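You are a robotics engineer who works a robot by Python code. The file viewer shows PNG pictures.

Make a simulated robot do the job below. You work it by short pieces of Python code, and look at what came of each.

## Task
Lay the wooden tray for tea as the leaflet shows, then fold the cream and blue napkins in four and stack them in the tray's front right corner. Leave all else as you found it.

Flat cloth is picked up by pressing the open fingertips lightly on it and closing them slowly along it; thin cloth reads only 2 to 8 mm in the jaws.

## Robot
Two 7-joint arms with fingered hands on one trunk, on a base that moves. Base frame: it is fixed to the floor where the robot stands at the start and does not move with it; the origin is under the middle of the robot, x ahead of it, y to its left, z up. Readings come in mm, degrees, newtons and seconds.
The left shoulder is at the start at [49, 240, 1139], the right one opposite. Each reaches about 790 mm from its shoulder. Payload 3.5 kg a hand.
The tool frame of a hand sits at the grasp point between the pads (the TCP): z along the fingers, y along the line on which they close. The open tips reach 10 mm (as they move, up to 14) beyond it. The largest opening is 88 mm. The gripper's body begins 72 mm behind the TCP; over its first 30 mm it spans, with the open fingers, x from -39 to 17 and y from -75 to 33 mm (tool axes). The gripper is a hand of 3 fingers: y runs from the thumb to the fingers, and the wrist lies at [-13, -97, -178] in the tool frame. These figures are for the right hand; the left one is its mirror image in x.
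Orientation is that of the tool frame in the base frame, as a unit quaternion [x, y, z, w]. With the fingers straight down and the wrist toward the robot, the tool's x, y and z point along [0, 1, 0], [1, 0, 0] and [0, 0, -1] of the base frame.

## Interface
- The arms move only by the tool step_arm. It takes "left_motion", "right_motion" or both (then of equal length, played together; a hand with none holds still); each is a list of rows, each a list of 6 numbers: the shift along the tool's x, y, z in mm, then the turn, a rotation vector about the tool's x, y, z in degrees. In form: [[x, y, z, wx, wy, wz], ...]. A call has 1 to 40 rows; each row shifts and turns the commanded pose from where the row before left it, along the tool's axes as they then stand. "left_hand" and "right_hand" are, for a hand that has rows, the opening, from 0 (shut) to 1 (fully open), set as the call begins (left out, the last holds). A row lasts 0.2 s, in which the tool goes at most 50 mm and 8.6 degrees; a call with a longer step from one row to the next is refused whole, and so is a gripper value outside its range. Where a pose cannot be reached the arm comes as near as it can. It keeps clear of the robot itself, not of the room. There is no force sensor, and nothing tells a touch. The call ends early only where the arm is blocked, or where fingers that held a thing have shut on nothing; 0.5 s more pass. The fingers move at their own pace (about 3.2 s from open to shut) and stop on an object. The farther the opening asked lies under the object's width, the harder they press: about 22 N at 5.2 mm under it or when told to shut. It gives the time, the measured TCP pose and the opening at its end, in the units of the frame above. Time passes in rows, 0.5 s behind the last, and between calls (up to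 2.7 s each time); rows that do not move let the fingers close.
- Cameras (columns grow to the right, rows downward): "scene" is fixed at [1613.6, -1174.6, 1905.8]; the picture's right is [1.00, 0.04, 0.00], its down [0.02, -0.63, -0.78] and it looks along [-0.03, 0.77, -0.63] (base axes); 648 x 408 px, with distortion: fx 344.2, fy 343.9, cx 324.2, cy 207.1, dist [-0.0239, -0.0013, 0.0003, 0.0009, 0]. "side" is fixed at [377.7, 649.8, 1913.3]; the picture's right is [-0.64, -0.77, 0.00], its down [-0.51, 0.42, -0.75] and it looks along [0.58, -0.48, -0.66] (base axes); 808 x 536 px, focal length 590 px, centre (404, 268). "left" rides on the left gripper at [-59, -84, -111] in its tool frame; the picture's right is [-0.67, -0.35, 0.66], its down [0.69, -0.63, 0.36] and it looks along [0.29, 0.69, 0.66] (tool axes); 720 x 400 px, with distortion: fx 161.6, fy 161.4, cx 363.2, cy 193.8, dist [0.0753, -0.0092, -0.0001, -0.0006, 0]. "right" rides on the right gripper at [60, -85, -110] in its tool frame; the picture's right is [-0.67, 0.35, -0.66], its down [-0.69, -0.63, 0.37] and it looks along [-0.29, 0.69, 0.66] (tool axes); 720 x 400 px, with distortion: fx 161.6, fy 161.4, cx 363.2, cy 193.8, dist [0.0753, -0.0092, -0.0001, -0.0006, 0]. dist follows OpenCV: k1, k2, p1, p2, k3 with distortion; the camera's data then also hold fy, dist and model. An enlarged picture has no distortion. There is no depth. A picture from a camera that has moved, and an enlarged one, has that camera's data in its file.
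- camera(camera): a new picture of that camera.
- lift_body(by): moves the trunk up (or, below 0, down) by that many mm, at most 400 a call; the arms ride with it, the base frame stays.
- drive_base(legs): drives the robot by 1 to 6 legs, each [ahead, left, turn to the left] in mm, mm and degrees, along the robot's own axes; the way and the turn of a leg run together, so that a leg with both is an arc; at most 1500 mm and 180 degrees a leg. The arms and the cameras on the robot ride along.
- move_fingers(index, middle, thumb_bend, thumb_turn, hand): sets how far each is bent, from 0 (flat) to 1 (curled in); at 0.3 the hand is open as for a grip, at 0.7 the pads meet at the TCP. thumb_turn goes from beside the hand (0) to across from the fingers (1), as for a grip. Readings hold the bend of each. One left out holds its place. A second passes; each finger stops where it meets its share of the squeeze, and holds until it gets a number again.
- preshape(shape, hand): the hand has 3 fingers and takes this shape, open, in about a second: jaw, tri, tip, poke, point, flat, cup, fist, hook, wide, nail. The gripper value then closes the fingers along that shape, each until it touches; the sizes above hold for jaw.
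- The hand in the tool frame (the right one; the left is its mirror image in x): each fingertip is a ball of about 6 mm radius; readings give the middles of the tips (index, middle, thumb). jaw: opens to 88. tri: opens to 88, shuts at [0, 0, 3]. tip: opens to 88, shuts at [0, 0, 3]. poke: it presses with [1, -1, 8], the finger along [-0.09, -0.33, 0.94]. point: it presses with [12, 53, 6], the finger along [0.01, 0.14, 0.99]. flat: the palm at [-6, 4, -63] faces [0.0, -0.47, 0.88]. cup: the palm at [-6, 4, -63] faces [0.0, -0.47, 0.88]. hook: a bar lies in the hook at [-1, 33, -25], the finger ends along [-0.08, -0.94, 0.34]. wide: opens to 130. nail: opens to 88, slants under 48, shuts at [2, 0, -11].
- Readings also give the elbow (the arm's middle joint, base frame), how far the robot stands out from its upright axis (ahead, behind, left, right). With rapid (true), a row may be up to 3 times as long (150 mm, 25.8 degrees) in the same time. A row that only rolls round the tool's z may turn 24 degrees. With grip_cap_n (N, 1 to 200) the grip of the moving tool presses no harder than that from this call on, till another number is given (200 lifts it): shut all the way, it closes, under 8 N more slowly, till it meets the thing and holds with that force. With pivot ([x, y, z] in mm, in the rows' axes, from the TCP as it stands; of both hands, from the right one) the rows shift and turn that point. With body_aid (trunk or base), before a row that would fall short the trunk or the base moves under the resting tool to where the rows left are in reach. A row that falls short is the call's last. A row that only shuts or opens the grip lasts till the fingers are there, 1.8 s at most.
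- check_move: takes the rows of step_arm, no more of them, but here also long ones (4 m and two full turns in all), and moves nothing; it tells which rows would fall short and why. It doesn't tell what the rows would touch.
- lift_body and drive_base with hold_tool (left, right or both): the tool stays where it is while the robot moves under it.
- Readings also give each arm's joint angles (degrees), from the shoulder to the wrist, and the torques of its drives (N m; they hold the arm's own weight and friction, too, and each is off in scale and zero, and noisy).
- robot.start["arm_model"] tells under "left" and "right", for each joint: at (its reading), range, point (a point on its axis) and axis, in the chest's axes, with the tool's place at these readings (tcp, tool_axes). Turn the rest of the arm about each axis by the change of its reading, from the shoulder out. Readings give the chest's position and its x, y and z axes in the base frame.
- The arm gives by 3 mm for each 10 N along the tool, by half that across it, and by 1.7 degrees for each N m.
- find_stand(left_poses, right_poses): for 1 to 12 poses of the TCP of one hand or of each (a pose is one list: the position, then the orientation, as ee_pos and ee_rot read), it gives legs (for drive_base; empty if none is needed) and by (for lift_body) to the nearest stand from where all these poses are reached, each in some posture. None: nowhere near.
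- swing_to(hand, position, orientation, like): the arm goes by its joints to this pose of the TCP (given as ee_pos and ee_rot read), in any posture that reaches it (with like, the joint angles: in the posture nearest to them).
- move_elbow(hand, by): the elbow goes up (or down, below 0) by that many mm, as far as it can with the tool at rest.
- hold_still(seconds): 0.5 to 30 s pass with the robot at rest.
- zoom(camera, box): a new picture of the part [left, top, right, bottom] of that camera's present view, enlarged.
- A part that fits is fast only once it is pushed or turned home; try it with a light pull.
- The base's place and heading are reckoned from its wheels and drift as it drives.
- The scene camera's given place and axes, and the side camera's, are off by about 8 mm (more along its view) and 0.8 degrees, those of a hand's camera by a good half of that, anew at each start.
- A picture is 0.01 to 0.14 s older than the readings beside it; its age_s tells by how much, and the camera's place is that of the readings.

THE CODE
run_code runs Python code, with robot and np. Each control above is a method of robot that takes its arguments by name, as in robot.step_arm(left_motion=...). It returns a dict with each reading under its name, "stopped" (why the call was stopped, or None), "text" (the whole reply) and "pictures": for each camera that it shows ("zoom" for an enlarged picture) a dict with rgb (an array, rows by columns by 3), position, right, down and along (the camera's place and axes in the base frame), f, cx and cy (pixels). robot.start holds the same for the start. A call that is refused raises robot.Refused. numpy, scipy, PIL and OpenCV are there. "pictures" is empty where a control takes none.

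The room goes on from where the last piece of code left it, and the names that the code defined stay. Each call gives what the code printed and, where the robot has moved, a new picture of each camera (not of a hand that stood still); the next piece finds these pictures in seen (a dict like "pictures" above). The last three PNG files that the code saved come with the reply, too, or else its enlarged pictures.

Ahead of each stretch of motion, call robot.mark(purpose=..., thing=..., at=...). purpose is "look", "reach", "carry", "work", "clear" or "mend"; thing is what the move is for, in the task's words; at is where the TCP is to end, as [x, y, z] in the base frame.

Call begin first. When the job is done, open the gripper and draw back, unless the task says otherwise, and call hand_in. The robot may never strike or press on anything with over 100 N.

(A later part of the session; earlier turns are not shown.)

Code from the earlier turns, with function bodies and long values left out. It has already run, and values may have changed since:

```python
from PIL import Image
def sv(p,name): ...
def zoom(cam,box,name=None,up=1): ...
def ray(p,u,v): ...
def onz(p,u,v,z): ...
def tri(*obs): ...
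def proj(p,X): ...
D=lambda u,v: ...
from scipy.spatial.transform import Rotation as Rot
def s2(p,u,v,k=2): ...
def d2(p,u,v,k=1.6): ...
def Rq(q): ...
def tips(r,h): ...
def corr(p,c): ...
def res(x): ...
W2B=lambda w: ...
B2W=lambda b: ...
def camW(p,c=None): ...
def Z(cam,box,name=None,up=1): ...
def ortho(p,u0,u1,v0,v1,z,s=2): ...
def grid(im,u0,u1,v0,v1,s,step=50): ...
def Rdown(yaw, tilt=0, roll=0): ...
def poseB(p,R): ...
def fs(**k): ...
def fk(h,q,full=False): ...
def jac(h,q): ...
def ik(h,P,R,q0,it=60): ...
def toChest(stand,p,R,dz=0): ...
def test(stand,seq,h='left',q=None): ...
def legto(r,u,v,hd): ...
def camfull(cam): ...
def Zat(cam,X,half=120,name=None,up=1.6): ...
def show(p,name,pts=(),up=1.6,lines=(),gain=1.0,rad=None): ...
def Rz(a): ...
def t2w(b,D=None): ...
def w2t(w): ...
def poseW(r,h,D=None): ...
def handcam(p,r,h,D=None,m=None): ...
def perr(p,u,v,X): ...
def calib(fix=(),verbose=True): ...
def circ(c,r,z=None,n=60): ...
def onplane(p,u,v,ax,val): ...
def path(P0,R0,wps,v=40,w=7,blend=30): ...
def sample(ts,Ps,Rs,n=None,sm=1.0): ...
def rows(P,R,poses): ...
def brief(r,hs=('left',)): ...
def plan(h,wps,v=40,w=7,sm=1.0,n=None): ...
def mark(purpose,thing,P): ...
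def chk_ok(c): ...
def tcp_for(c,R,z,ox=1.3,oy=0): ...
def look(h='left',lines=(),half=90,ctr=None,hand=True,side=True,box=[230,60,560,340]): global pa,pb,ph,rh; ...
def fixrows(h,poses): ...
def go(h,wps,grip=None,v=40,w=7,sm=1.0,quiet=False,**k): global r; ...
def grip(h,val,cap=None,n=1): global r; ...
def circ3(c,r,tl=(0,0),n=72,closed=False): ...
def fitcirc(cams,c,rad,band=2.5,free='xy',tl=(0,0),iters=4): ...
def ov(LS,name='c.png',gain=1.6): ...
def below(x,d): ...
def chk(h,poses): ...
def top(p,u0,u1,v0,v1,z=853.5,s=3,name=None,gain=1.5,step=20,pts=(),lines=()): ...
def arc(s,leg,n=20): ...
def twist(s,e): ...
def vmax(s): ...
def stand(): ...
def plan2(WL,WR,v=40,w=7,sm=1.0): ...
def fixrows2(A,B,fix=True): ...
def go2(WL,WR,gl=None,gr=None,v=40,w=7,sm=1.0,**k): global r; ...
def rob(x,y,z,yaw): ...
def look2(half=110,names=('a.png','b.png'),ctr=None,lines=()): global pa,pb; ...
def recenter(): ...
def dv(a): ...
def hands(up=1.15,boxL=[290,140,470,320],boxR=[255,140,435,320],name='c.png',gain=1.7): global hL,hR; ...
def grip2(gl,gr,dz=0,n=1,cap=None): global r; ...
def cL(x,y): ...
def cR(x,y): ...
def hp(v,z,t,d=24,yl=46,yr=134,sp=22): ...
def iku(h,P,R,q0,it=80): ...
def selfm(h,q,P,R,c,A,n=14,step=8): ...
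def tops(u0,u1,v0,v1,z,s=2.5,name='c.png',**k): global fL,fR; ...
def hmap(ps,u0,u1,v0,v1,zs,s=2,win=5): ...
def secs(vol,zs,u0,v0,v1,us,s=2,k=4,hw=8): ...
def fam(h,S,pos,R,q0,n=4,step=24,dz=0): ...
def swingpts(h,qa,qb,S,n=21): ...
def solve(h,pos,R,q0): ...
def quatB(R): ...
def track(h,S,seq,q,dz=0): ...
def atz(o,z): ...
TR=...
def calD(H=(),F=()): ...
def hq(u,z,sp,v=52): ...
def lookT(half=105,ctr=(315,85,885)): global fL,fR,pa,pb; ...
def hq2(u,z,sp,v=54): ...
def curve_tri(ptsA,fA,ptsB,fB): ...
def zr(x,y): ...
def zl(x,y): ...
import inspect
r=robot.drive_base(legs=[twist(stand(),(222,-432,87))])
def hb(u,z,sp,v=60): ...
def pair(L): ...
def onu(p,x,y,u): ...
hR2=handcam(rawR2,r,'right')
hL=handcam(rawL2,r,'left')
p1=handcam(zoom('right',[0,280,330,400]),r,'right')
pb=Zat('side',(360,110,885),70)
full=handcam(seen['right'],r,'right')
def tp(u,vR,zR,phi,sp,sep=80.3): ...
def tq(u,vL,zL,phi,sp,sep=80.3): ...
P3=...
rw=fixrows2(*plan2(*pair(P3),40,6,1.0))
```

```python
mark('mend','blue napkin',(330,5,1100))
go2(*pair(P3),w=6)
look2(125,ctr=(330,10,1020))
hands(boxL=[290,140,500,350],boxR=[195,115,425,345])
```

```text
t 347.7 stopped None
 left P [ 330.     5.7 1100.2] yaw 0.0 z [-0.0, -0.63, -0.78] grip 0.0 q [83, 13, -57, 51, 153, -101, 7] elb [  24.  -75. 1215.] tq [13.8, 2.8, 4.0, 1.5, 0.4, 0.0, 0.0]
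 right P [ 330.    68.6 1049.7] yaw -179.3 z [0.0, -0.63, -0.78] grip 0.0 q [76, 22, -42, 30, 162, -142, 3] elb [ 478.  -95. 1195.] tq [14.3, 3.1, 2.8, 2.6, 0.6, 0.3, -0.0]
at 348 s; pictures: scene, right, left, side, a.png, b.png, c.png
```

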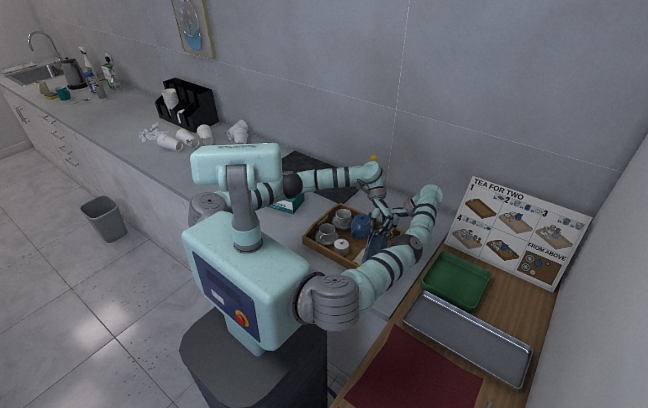

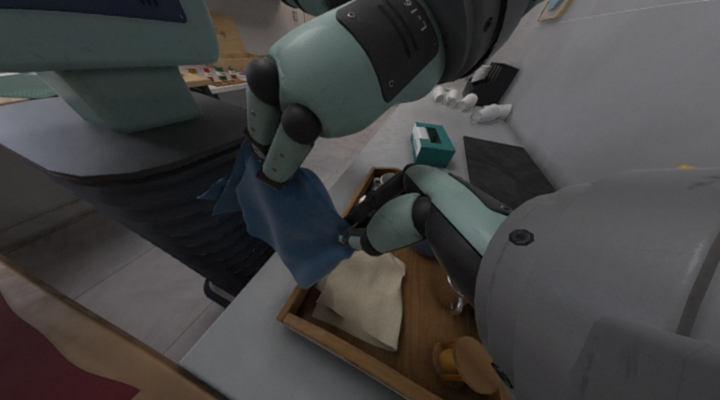

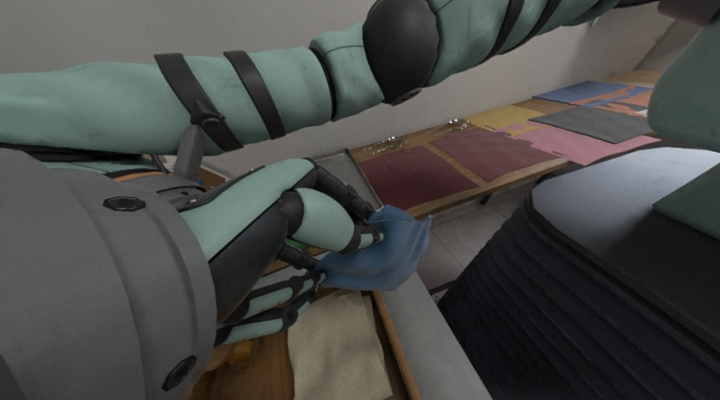

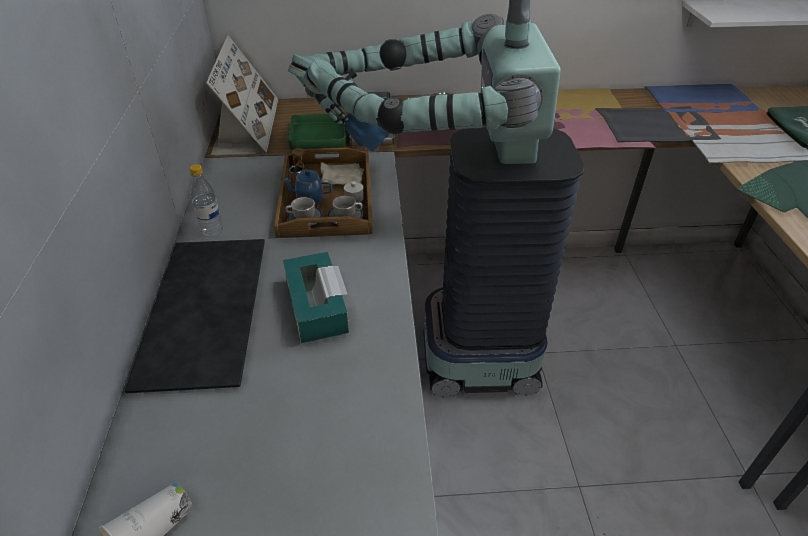

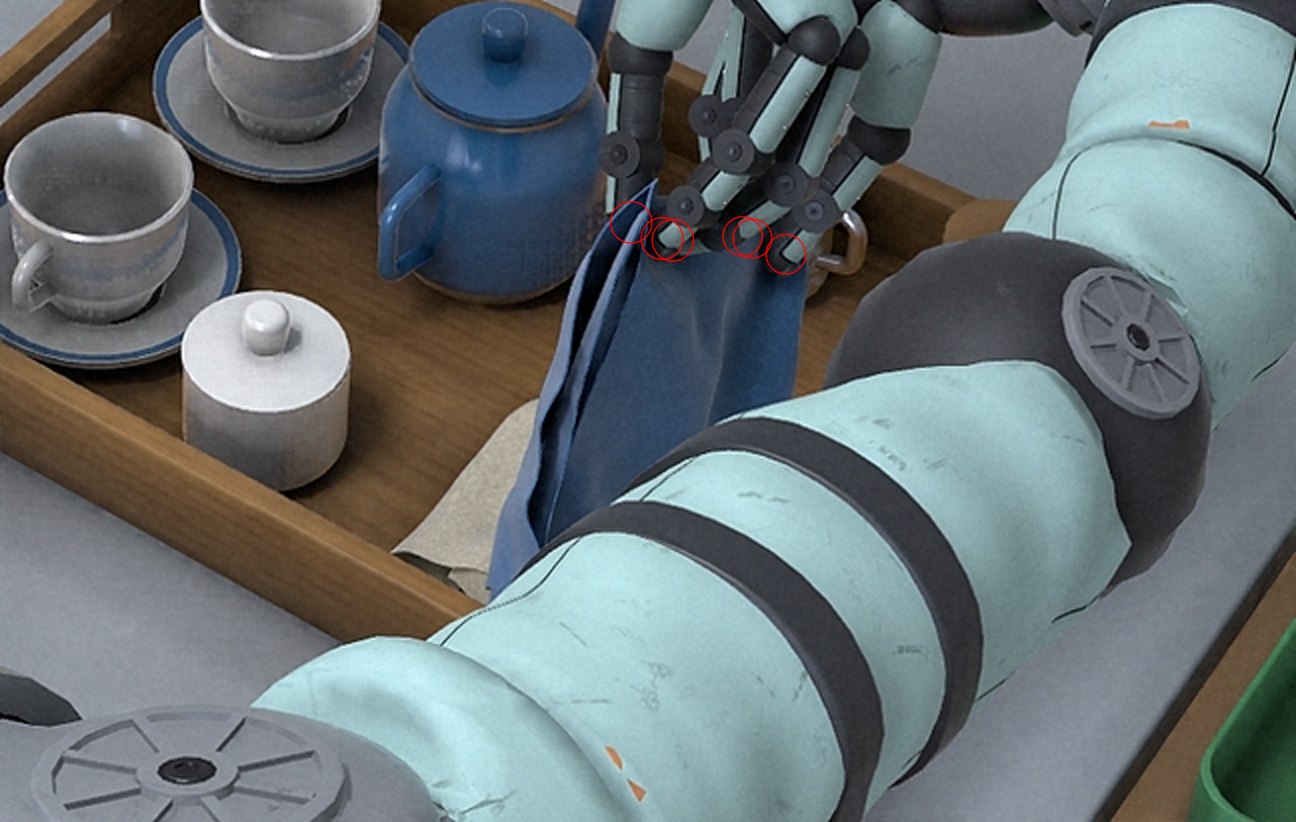

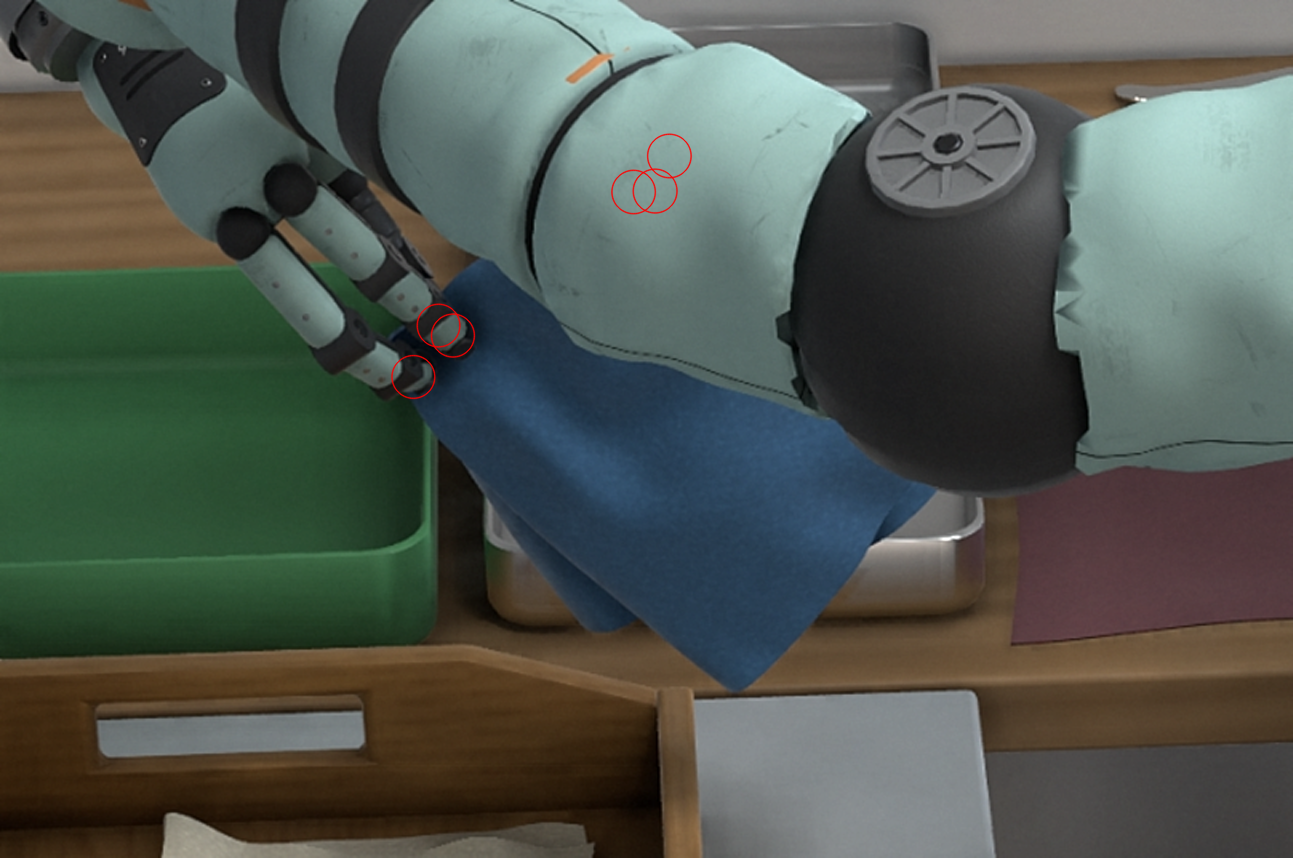

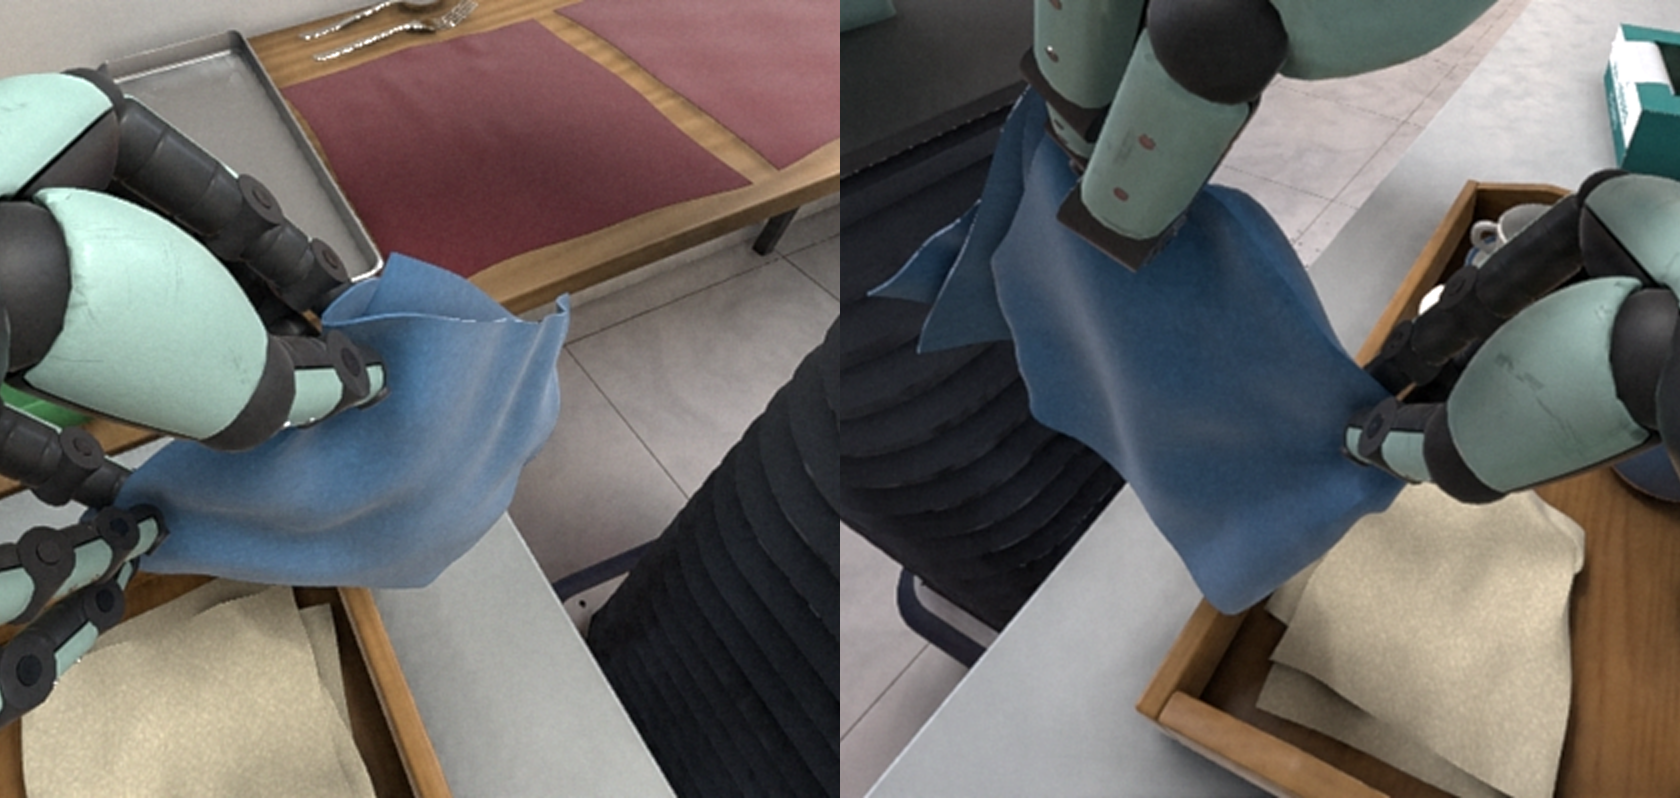

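```python
print('bottom back',tri(d2(pb,737,691),cL(425,587)),'top back',tri(d2(pb,603,631),cR(1230,612)))
print('L1',tri(cL(568,294),cR(868,294)))
def gripR(g,n=5,dz=0):
    global r
    r=robot.step_arm(right_motion=[[0,0,dz,0,0,0]]+[[0]*6]*(n-1),right_hand=float(g)); brief(r,('left','right')); print(r['right_fingertips'])
mark('mend','blue napkin',(330,68.6,1049.7))
gripR(24/88,n=7)
look2(125,ctr=(330,10,1020))
hands(boxL=[290,140,500,350],boxR=[195,115,425,345])
```

```text
bottom back (array([313.5, -13.8, 944.9]), [1.2, 1.2]) top back (array([365.1,  25.1, 936.6]), [0.5, 0.5])
L1 (array([ 355. ,  -87.8, 1038.6]), [0.6, 0.6])
t 350.7 stopped None
 left P [ 330.8    5.8 1099.9] yaw 0.0 z [-0.0, -0.62, -0.78] grip 0.0 q [83, 13, -57, 50, 152, -101, 7] elb [  25.  -74. 1215.] tq [13.3, 3.4, 3.9, 1.4, 0.4, 0.1, 0.0]
 right P [ 329.7   66.9 1049. ] yaw -179.3 z [0.0, -0.63, -0.78] grip 24.8 q [75, 22, -42, 32, 162, -141, 3] elb [ 481.  -97. 1193.] tq [14.4, 4.0, 3.1, 3.2, 0.6, 0.4, 0.0]
[[4.9, 18.2, 2.6], [-9.1, 17.8, 3.6], [-0.1, -18.4, 1.7]]
at 351 s; pictures: scene, right, side, a.png, b.png, c.png
```

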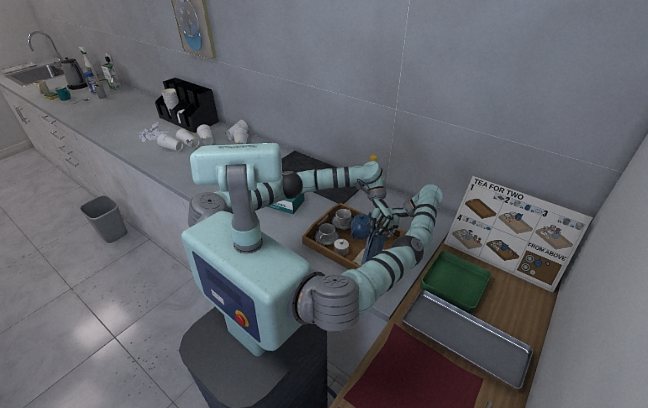

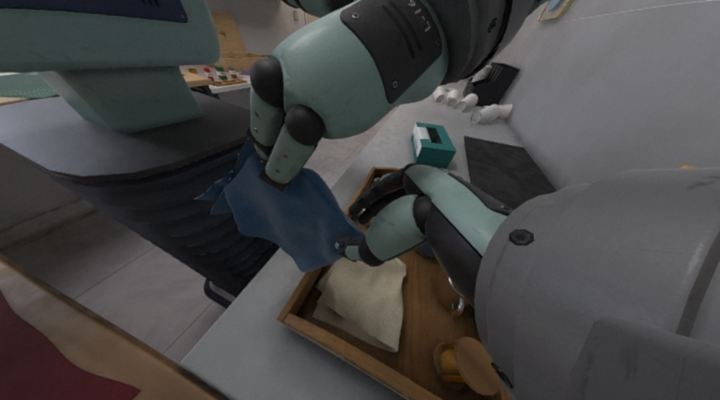

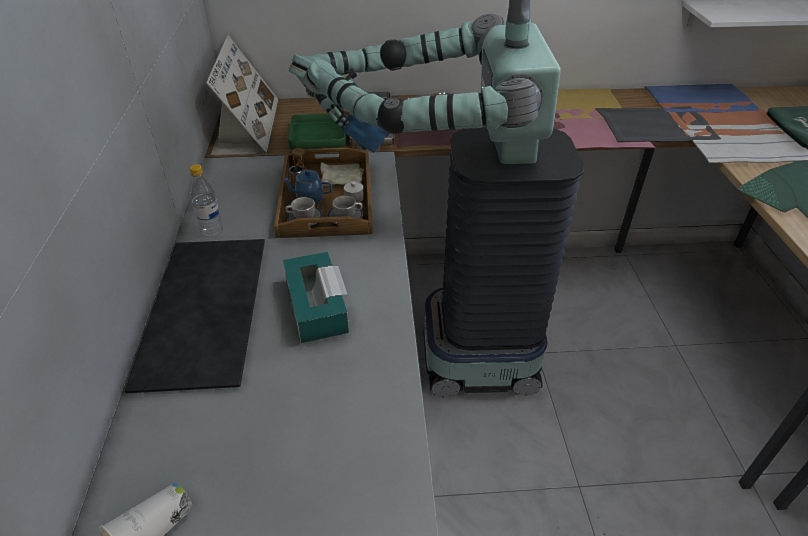

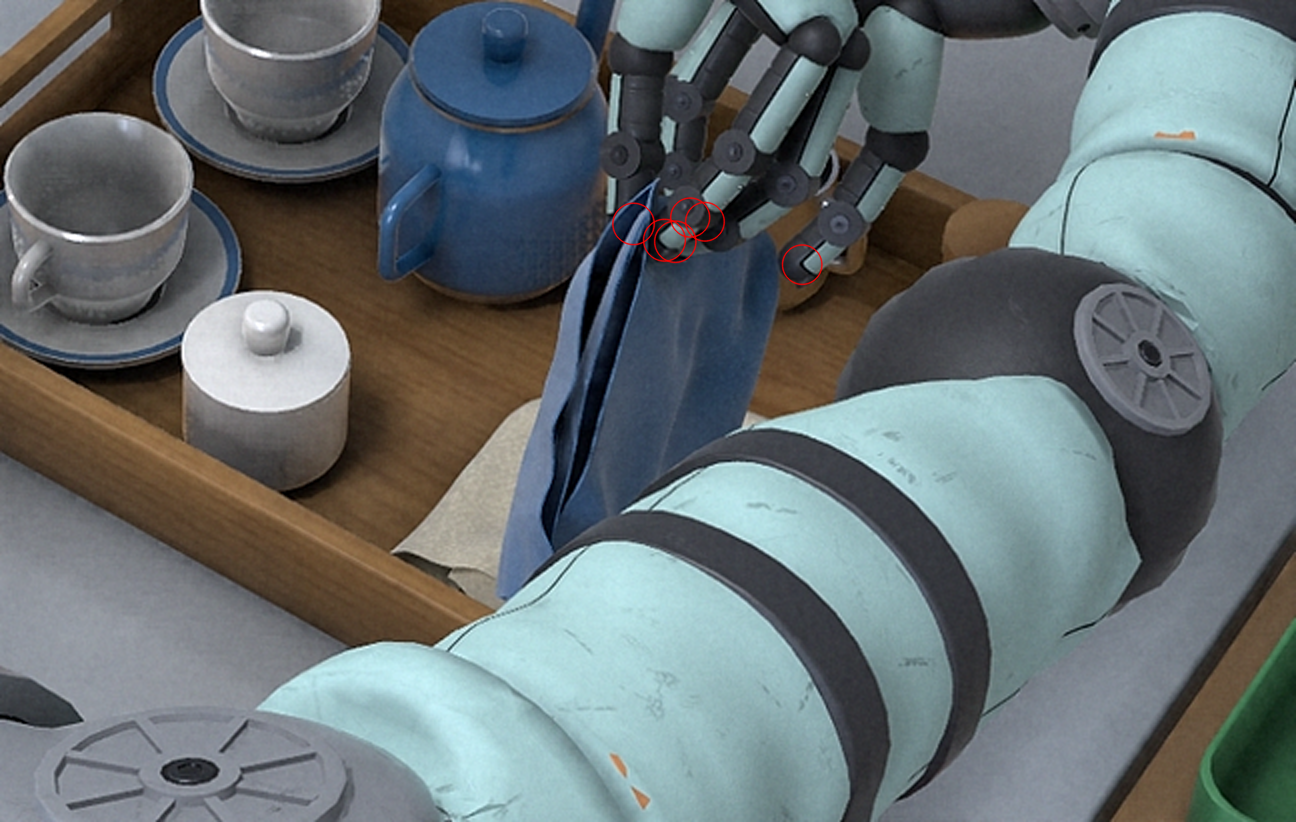

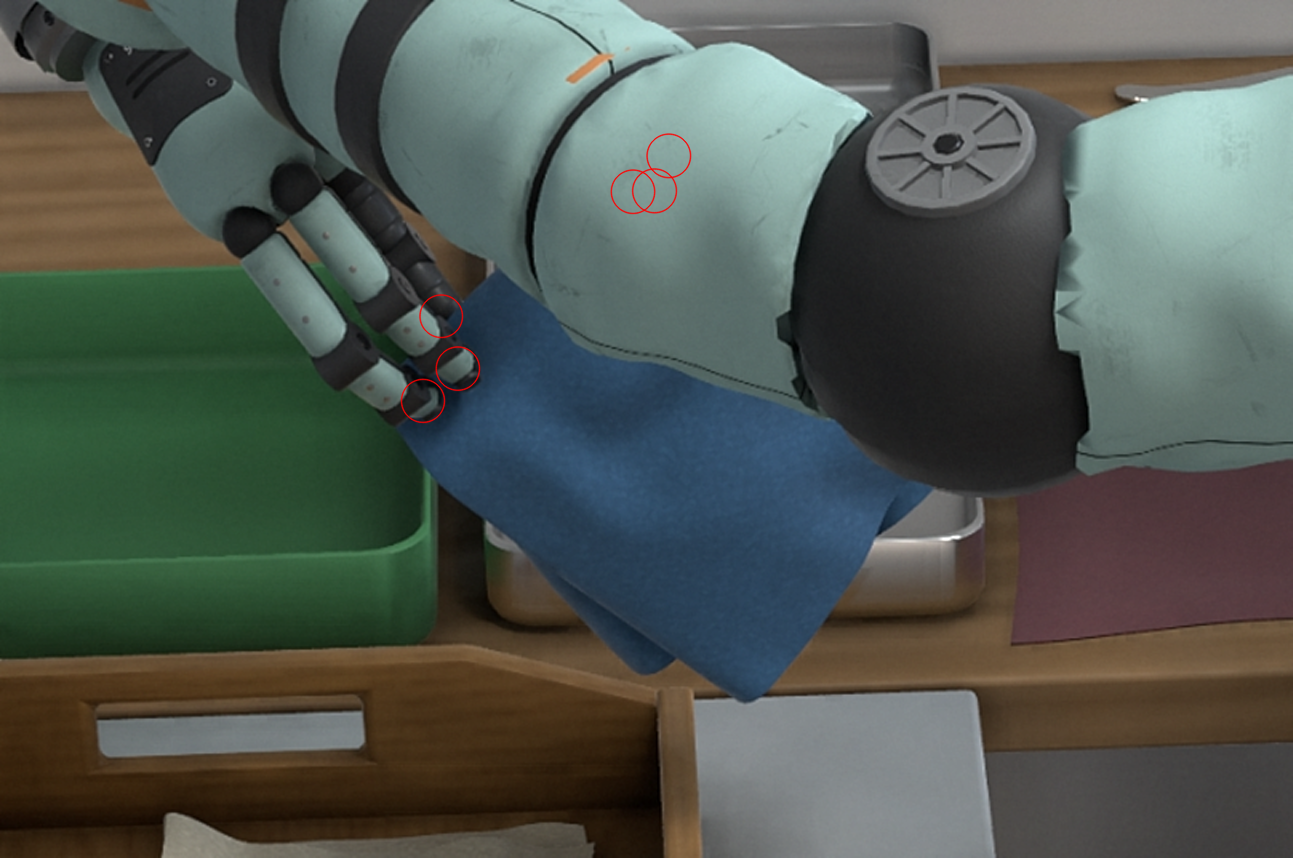

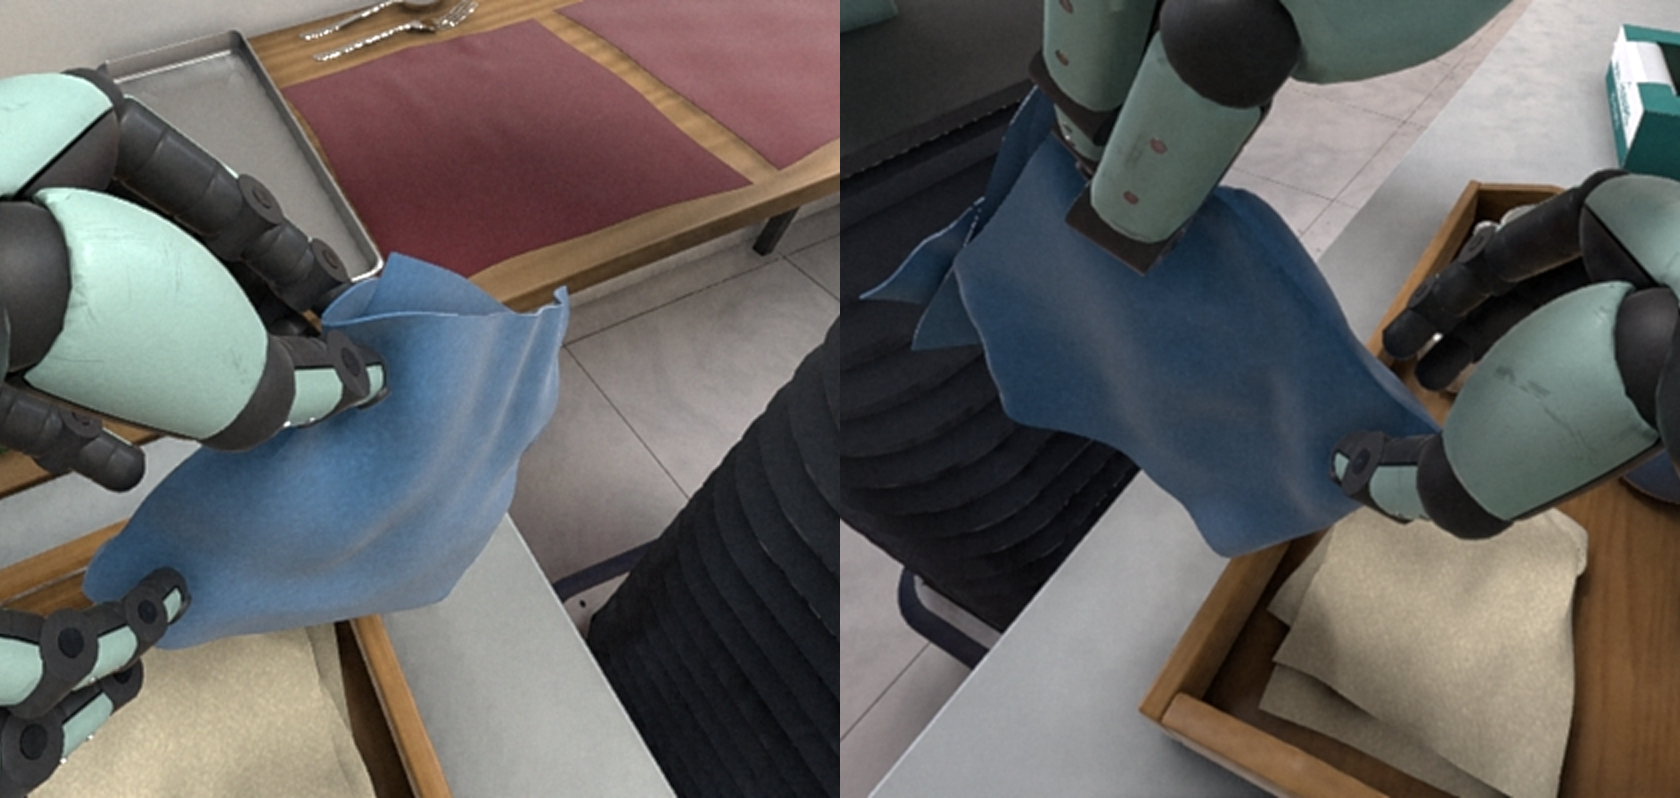

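```python
PL_,RL_=poseW(r,'left')
def loc(X):  # along fold (to the back), across, down - from the left pinch
    d=RL_.T@(np.array(X)-PL_); return d.round(1), 'r %.1f ang %.1f'%(np.linalg.norm(d),np.degrees(np.arctan2(d[0],d[2])))
print('before', loc([313.5,-13.8,944.9]), loc([365.1,25.1,936.6]))
for n,o in dict(bb=(d2(pb,748,702),cL(447,599)),tb=(d2(pb,650,674),cR(1228,557)),L1=(cL(566,288),cR(860,297))).items():
    X,e=tri(*o); print(n,X.round(1),e,loc(X))
rawL2=zoom('left',[290,225,390,325]); hL2=handcam(rawL2,r,'left')
rawR2=zoom('right',[300,180,400,280]); hR2=handcam(rawR2,r,'right')
PR_,RR_=poseW(r,'right')
grid=[[PR_+RR_@np.array([x,0,z]) for x in (-30,0,30)] for z in (-10,0,10,20)]
T=t2w(tips(r,'right'))
a=show(hL2,None,T,2,grid,1.8,6)[:,300:1140]; b=show(hR2,None,T,2,grid,1.8,6)[:,300:1140]
Image.fromarray(np.hstack([a,b])).save('c.png')
pb2=Zat('side',PR_+RR_@np.array([0,0,10]),55); show(pb2,'b.png',T,1.6,grid,2.0,6)
pa2=Zat('scene',PR_+RR_@np.array([0,0,10]),55); show(pa2,'a.png',T,2,grid,2.0,6)
```

```text
before (array([ 81.6, -17. , 133.3]), 'r 157.2 ang 31.5') (array([117.1,  34.6, 115.4]), 'r 168.0 ang 45.4')
bb [306.5 -18.  945.6] [2.4, 2.4] (array([ 77.9, -24. , 135.3]), 'r 158.0 ang 29.9')
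tb [348.3  11.  931.7] [1.4, 1.4] (array([109.1,  17.8, 128.1]), 'r 169.2 ang 40.4')
L1 [ 357.3  -88.6 1039.1] [0.8, 0.8] (array([-35.8,  26.5, 106.5]), 'r 115.4 ang -18.6')
at 351 s; pictures: c.png, b.png, a.png
```

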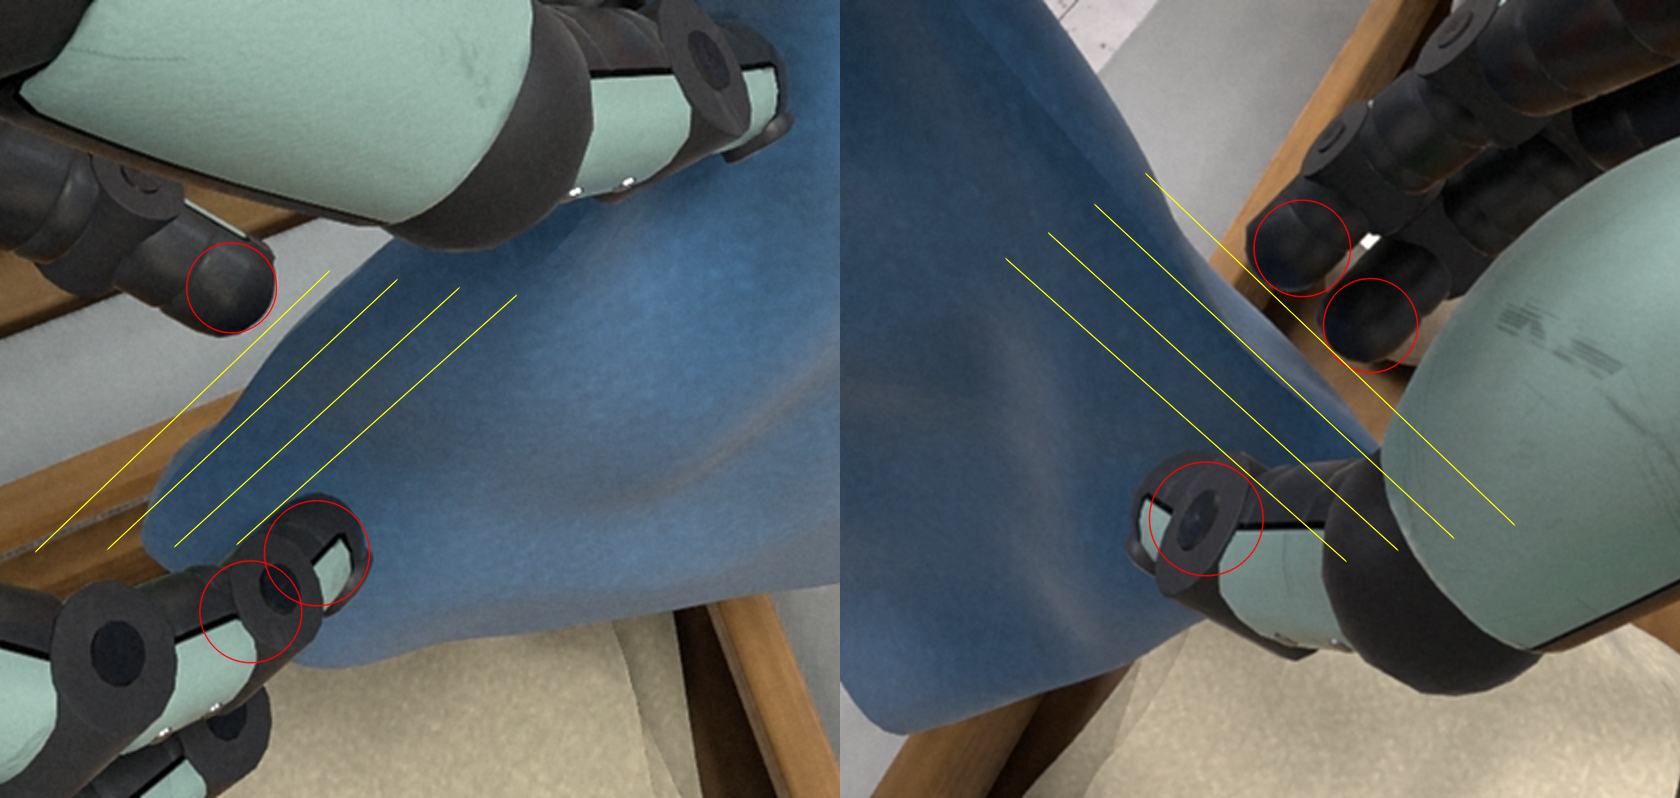

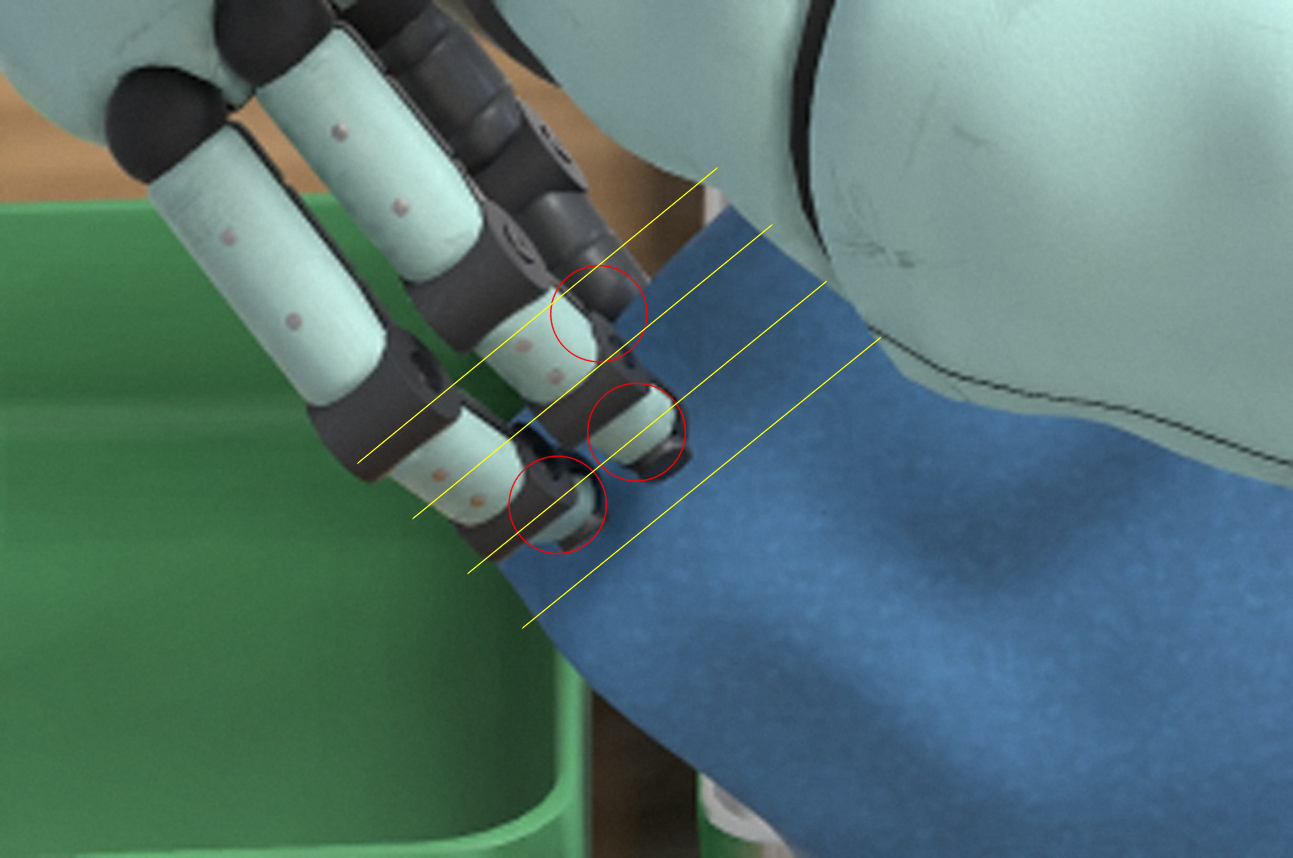

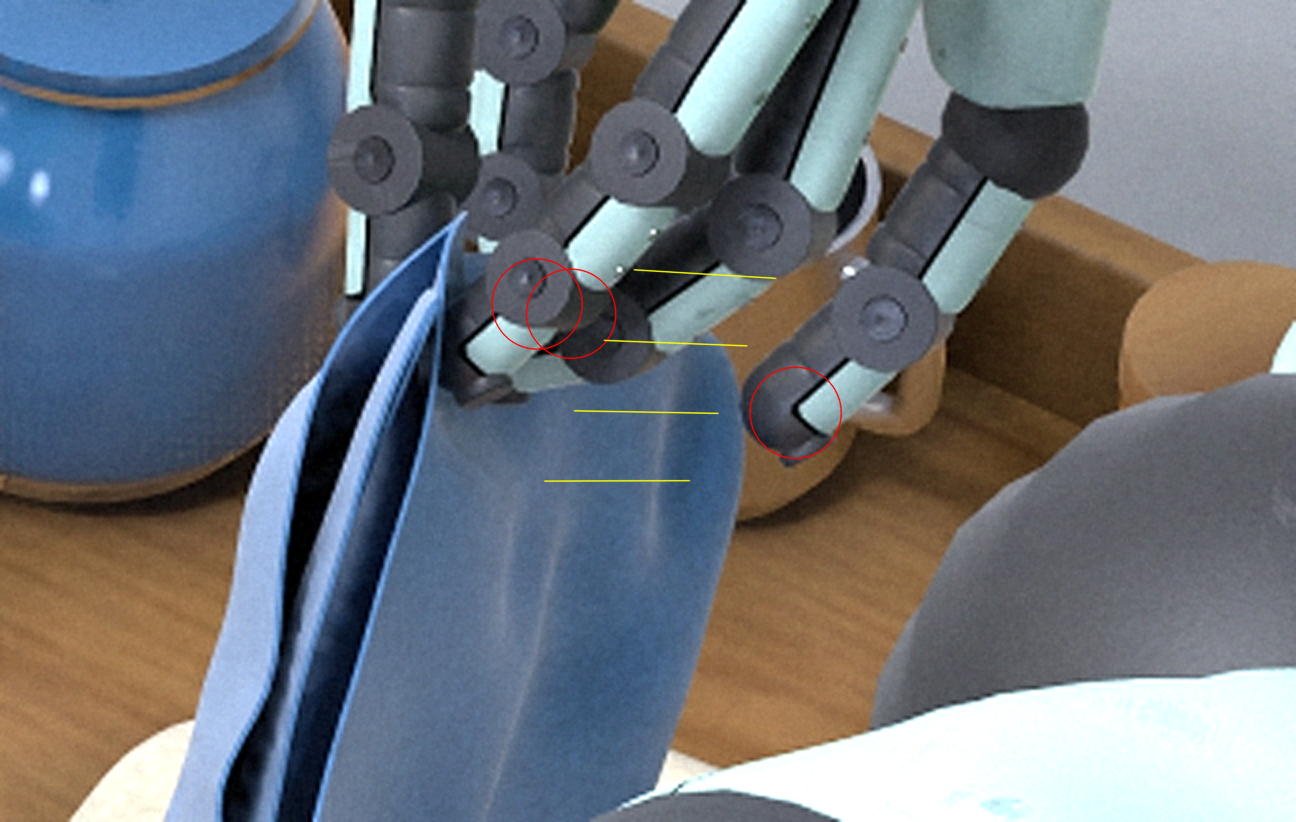

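```python
def dens(pl,n=25):
    pl=np.array(pl,float); return np.concatenate([np.linspace(a,b,n) for a,b in zip(pl[:-1],pl[1:])])
def match(obsA,obsB):
    out=[]
    for a in obsA:
        best=min((tri(a,b) for b in obsB),key=lambda t:t[1][0]); out.append(best)
    return out
def inR(X): return (RR_.T@(np.array(X)-PR_)).round(1)
A=[d2(pb2,*p) for p in [(498,562),(540,625),(590,690),(680,757),(795,855)]]
B=[(hL2,(x+300)/2,y/2) for x,y in dens([(175,458),(143,512),(170,568),(290,655),(320,668),(380,660),(450,640),(600,622),(838,585)])]
for X,e in match(A,B): print('bottom edge',inR(X),e)
A=[(hR2,(x-540)/2,y/2) for x,y in [(1205,618),(1120,660),(1020,692),(915,733)]]
B=[s2(pa2,x,y) for x,y in dens([(715,340),(737,390),(745,450),(735,520),(700,650),(660,790)])]
for X,e in match(A,B): print('top edge',inR(X),e)
for p in [(715,340),(737,390),(745,450),(735,520),(700,650)]:
    o,d=ray(*s2(pa2,*p)); o=RR_.T@(o-PR_); d=RR_.T@d
    print(p,[ (o+d*(x-o[0])/d[0]).round(1).tolist() for x in (-15,-22,-28)])
rawR3=zoom('right',[170,130,330,290]); hR3=handcam(rawR3,r,'right'); show(hR3,'a.png',(),2,(),2.2)
rawL3=zoom('left',[350,190,460,300]); hL3=handcam(rawL3,r,'left'); show(hL3,'b.png',(),2,(),2.0)
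```

```text
bottom edge [-22.9   8.8   7.8] [0.1, 0.1]
bottom edge [-22.7  14.6  15.4] [0.1, 0.1]
bottom edge [-22.5  19.4  24.1] [0.0, 0.0]
bottom edge [-20.3  19.4  38.3] [0.0, 0.0]
bottom edge [-19.   19.   57.9] [0.2, 0.2]
top edge [-22.  -12.   33.1] [0.0, 0.0]
top edge [-24.5 -14.1  54.9] [0.0, 0.0]
top edge [-14.5 -21.   57.9] [3.5, 3.5]
top edge [ -3.5 -28.5  56.4] [7.7, 7.7]
(715, 340) [[-15.0, -0.1, -0.7], [-22.0, 2.0, 0.2], [-28.0, 3.8, 0.9]]
(737, 390) [[-15.0, -5.6, 4.2], [-22.0, -3.5, 5.1], [-28.0, -1.7, 5.8]]
(745, 450) [[-15.0, -9.8, 11.0], [-22.0, -7.7, 11.9], [-28.0, -6.0, 12.7]]
(735, 520) [[-15.0, -12.3, 20.1], [-22.0, -10.3, 21.1], [-28.0, -8.5, 21.9]]
(700, 650) [[-15.0, -14.9, 38.0], [-22.0, -12.8, 39.1], [-28.0, -11.1, 40.0]]
at 351 s; pictures: a.png, b.png
```

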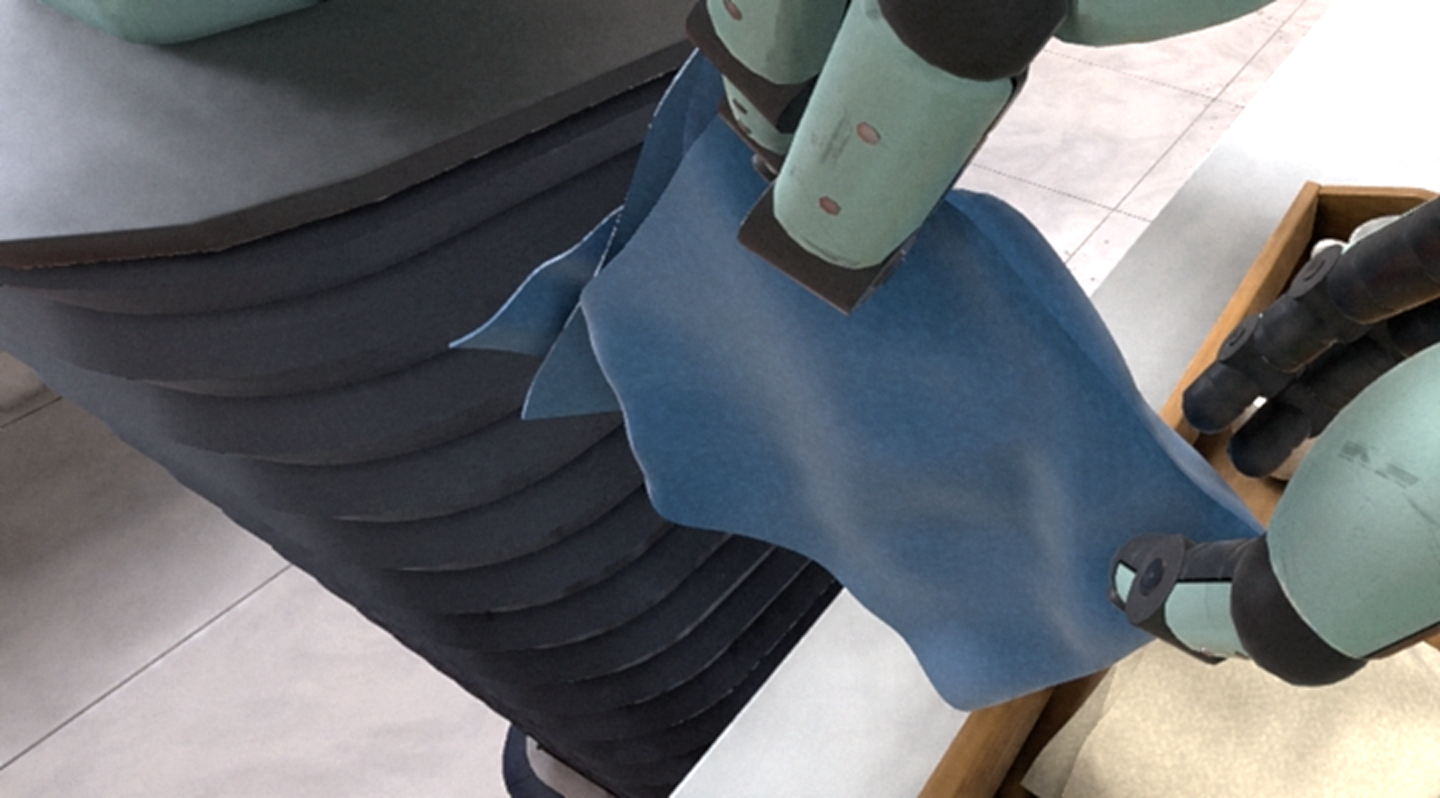

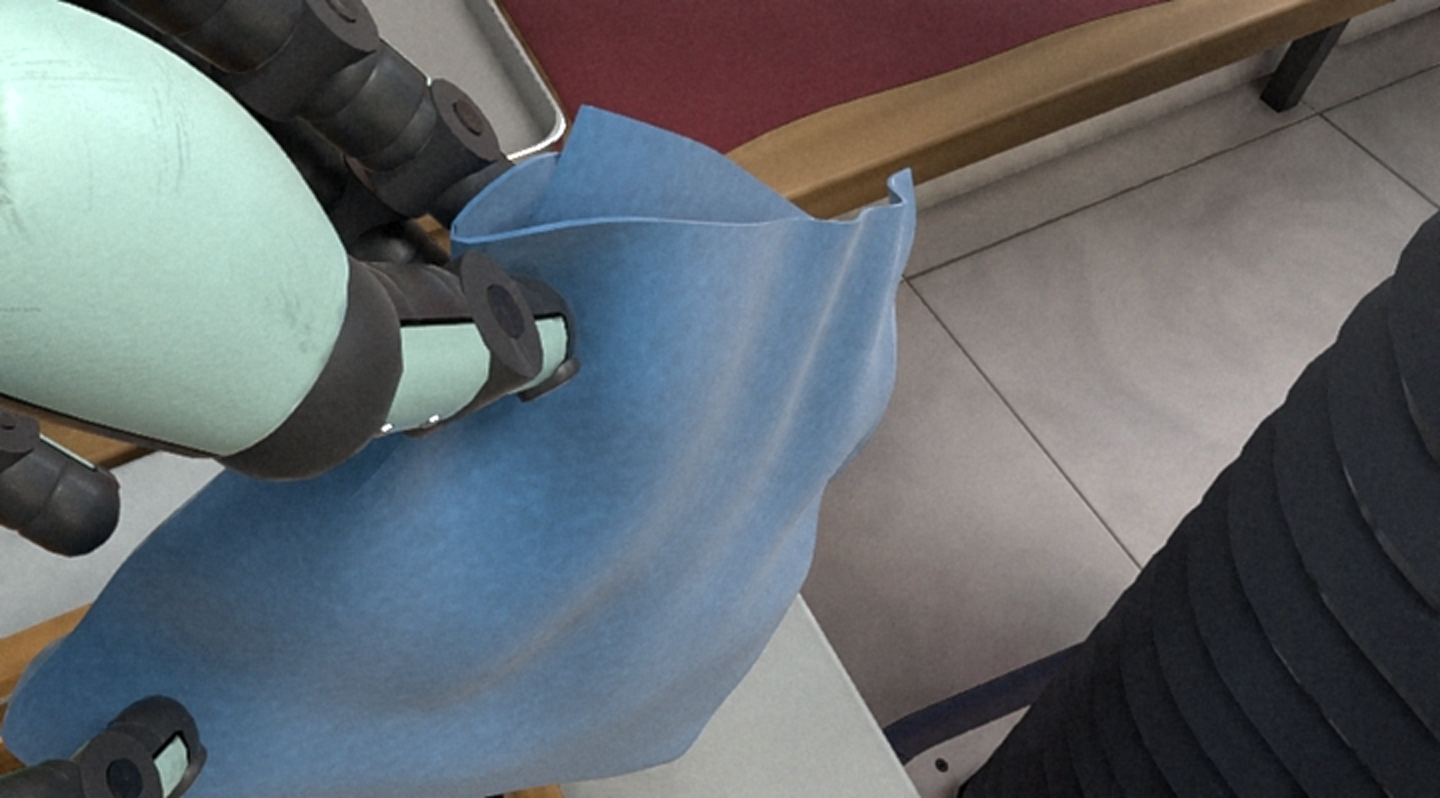

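```python
def leanR(al,mid,x=0):
    Rn=RR_@Rot.from_euler('x',al,degrees=True).as_matrix()   # +al: y dips (fingers lower)
    return tuple(PR_+RR_@np.array([x,mid[0],mid[1]])-2.5*Rn[:,2]),Rn
Pn,Rn=leanR(35,(6.3,16.5))
print(np.round(Pn,1),(RR_.T@Rn).round(2))
WLs=[(tuple(PL_),RL_,10)]; WRs=[(Pn,Rn,6)]
rw=fixrows2(*plan2(WLs,WRs,40,6,1.0)); print(len(rw['right']))
print(robot.check_move(right_motion=rw['right'])['text'])
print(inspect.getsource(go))
```

```text
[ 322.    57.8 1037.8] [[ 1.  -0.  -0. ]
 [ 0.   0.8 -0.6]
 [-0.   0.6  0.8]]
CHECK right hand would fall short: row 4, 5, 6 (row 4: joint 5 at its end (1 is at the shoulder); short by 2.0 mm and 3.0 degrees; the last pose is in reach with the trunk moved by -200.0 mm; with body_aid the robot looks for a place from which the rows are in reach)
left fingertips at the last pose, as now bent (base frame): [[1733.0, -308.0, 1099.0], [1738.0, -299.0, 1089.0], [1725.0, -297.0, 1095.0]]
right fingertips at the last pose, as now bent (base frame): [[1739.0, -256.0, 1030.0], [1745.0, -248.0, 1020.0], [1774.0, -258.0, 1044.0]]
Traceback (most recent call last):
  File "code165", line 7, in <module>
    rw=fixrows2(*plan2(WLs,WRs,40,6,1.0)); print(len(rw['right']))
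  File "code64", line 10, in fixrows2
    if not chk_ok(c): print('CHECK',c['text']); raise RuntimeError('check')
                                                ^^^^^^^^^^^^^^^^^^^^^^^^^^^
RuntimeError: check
at 351 s; pictures: scene, side
```

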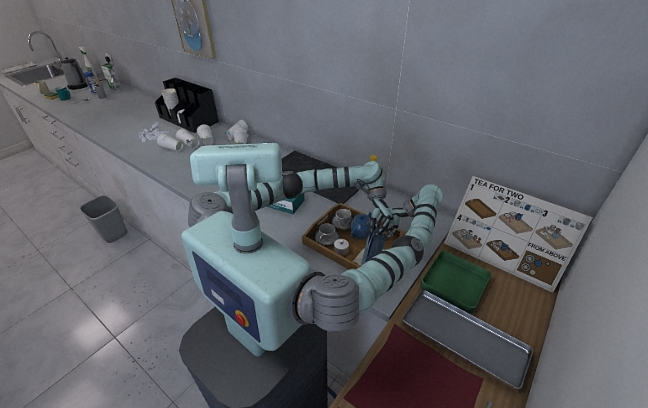

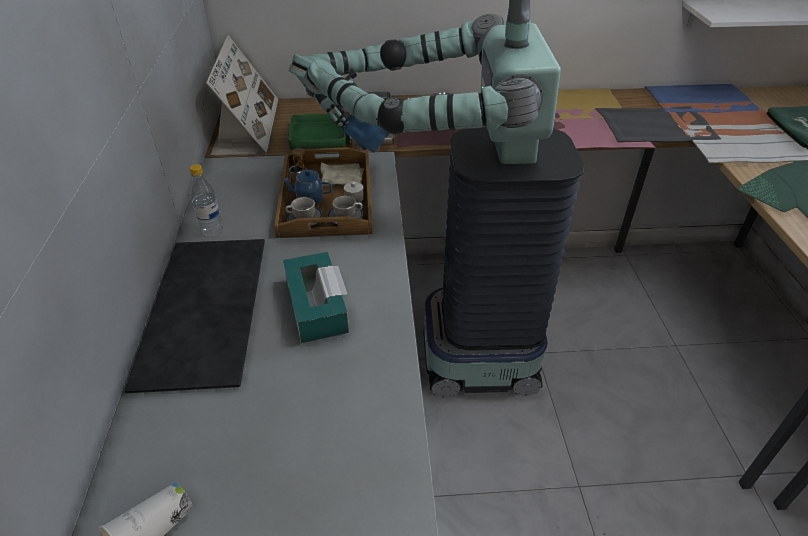

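```python
def cfg(dphi,al,mid,PLn,x=0):
    Q=Rot.from_euler('x',dphi,degrees=True).as_matrix(); Pn,Rn=leanR(al,mid,x); PLn=np.array(PLn,float)
    return (tuple(PLn),Q@RL_,8),(tuple(PLn+Q@(np.array(Pn)-PL_)),Q@Rn,8)
for dphi,PLn in [(8,(330,5,1100)),(12,(330,5,1100)),(16,(330,10,1098)),(20,(330,15,1095)),(12,(360,-10,1100))]:
    L=[cfg(dphi/2,17,(3,7),(np.array(PLn)+PL_)/2),cfg(dphi,35,(6.3,16.5),PLn)]
    a,b=plan2(*pair(L),40,6,1.0)
    try:
        rw=fixrows2(a,b); print(dphi,PLn,'ok',len(rw['left']))
    except RuntimeError as e: print(dphi,'no')
```

```text
8 (330, 5, 1100) ok 8
12 (330, 5, 1100) ok 9
16 (330, 10, 1098) ok 9
20 (330, 15, 1095) ok 9
12 (360, -10, 1100) ok 9
at 351 s; pictures: scene, side
```

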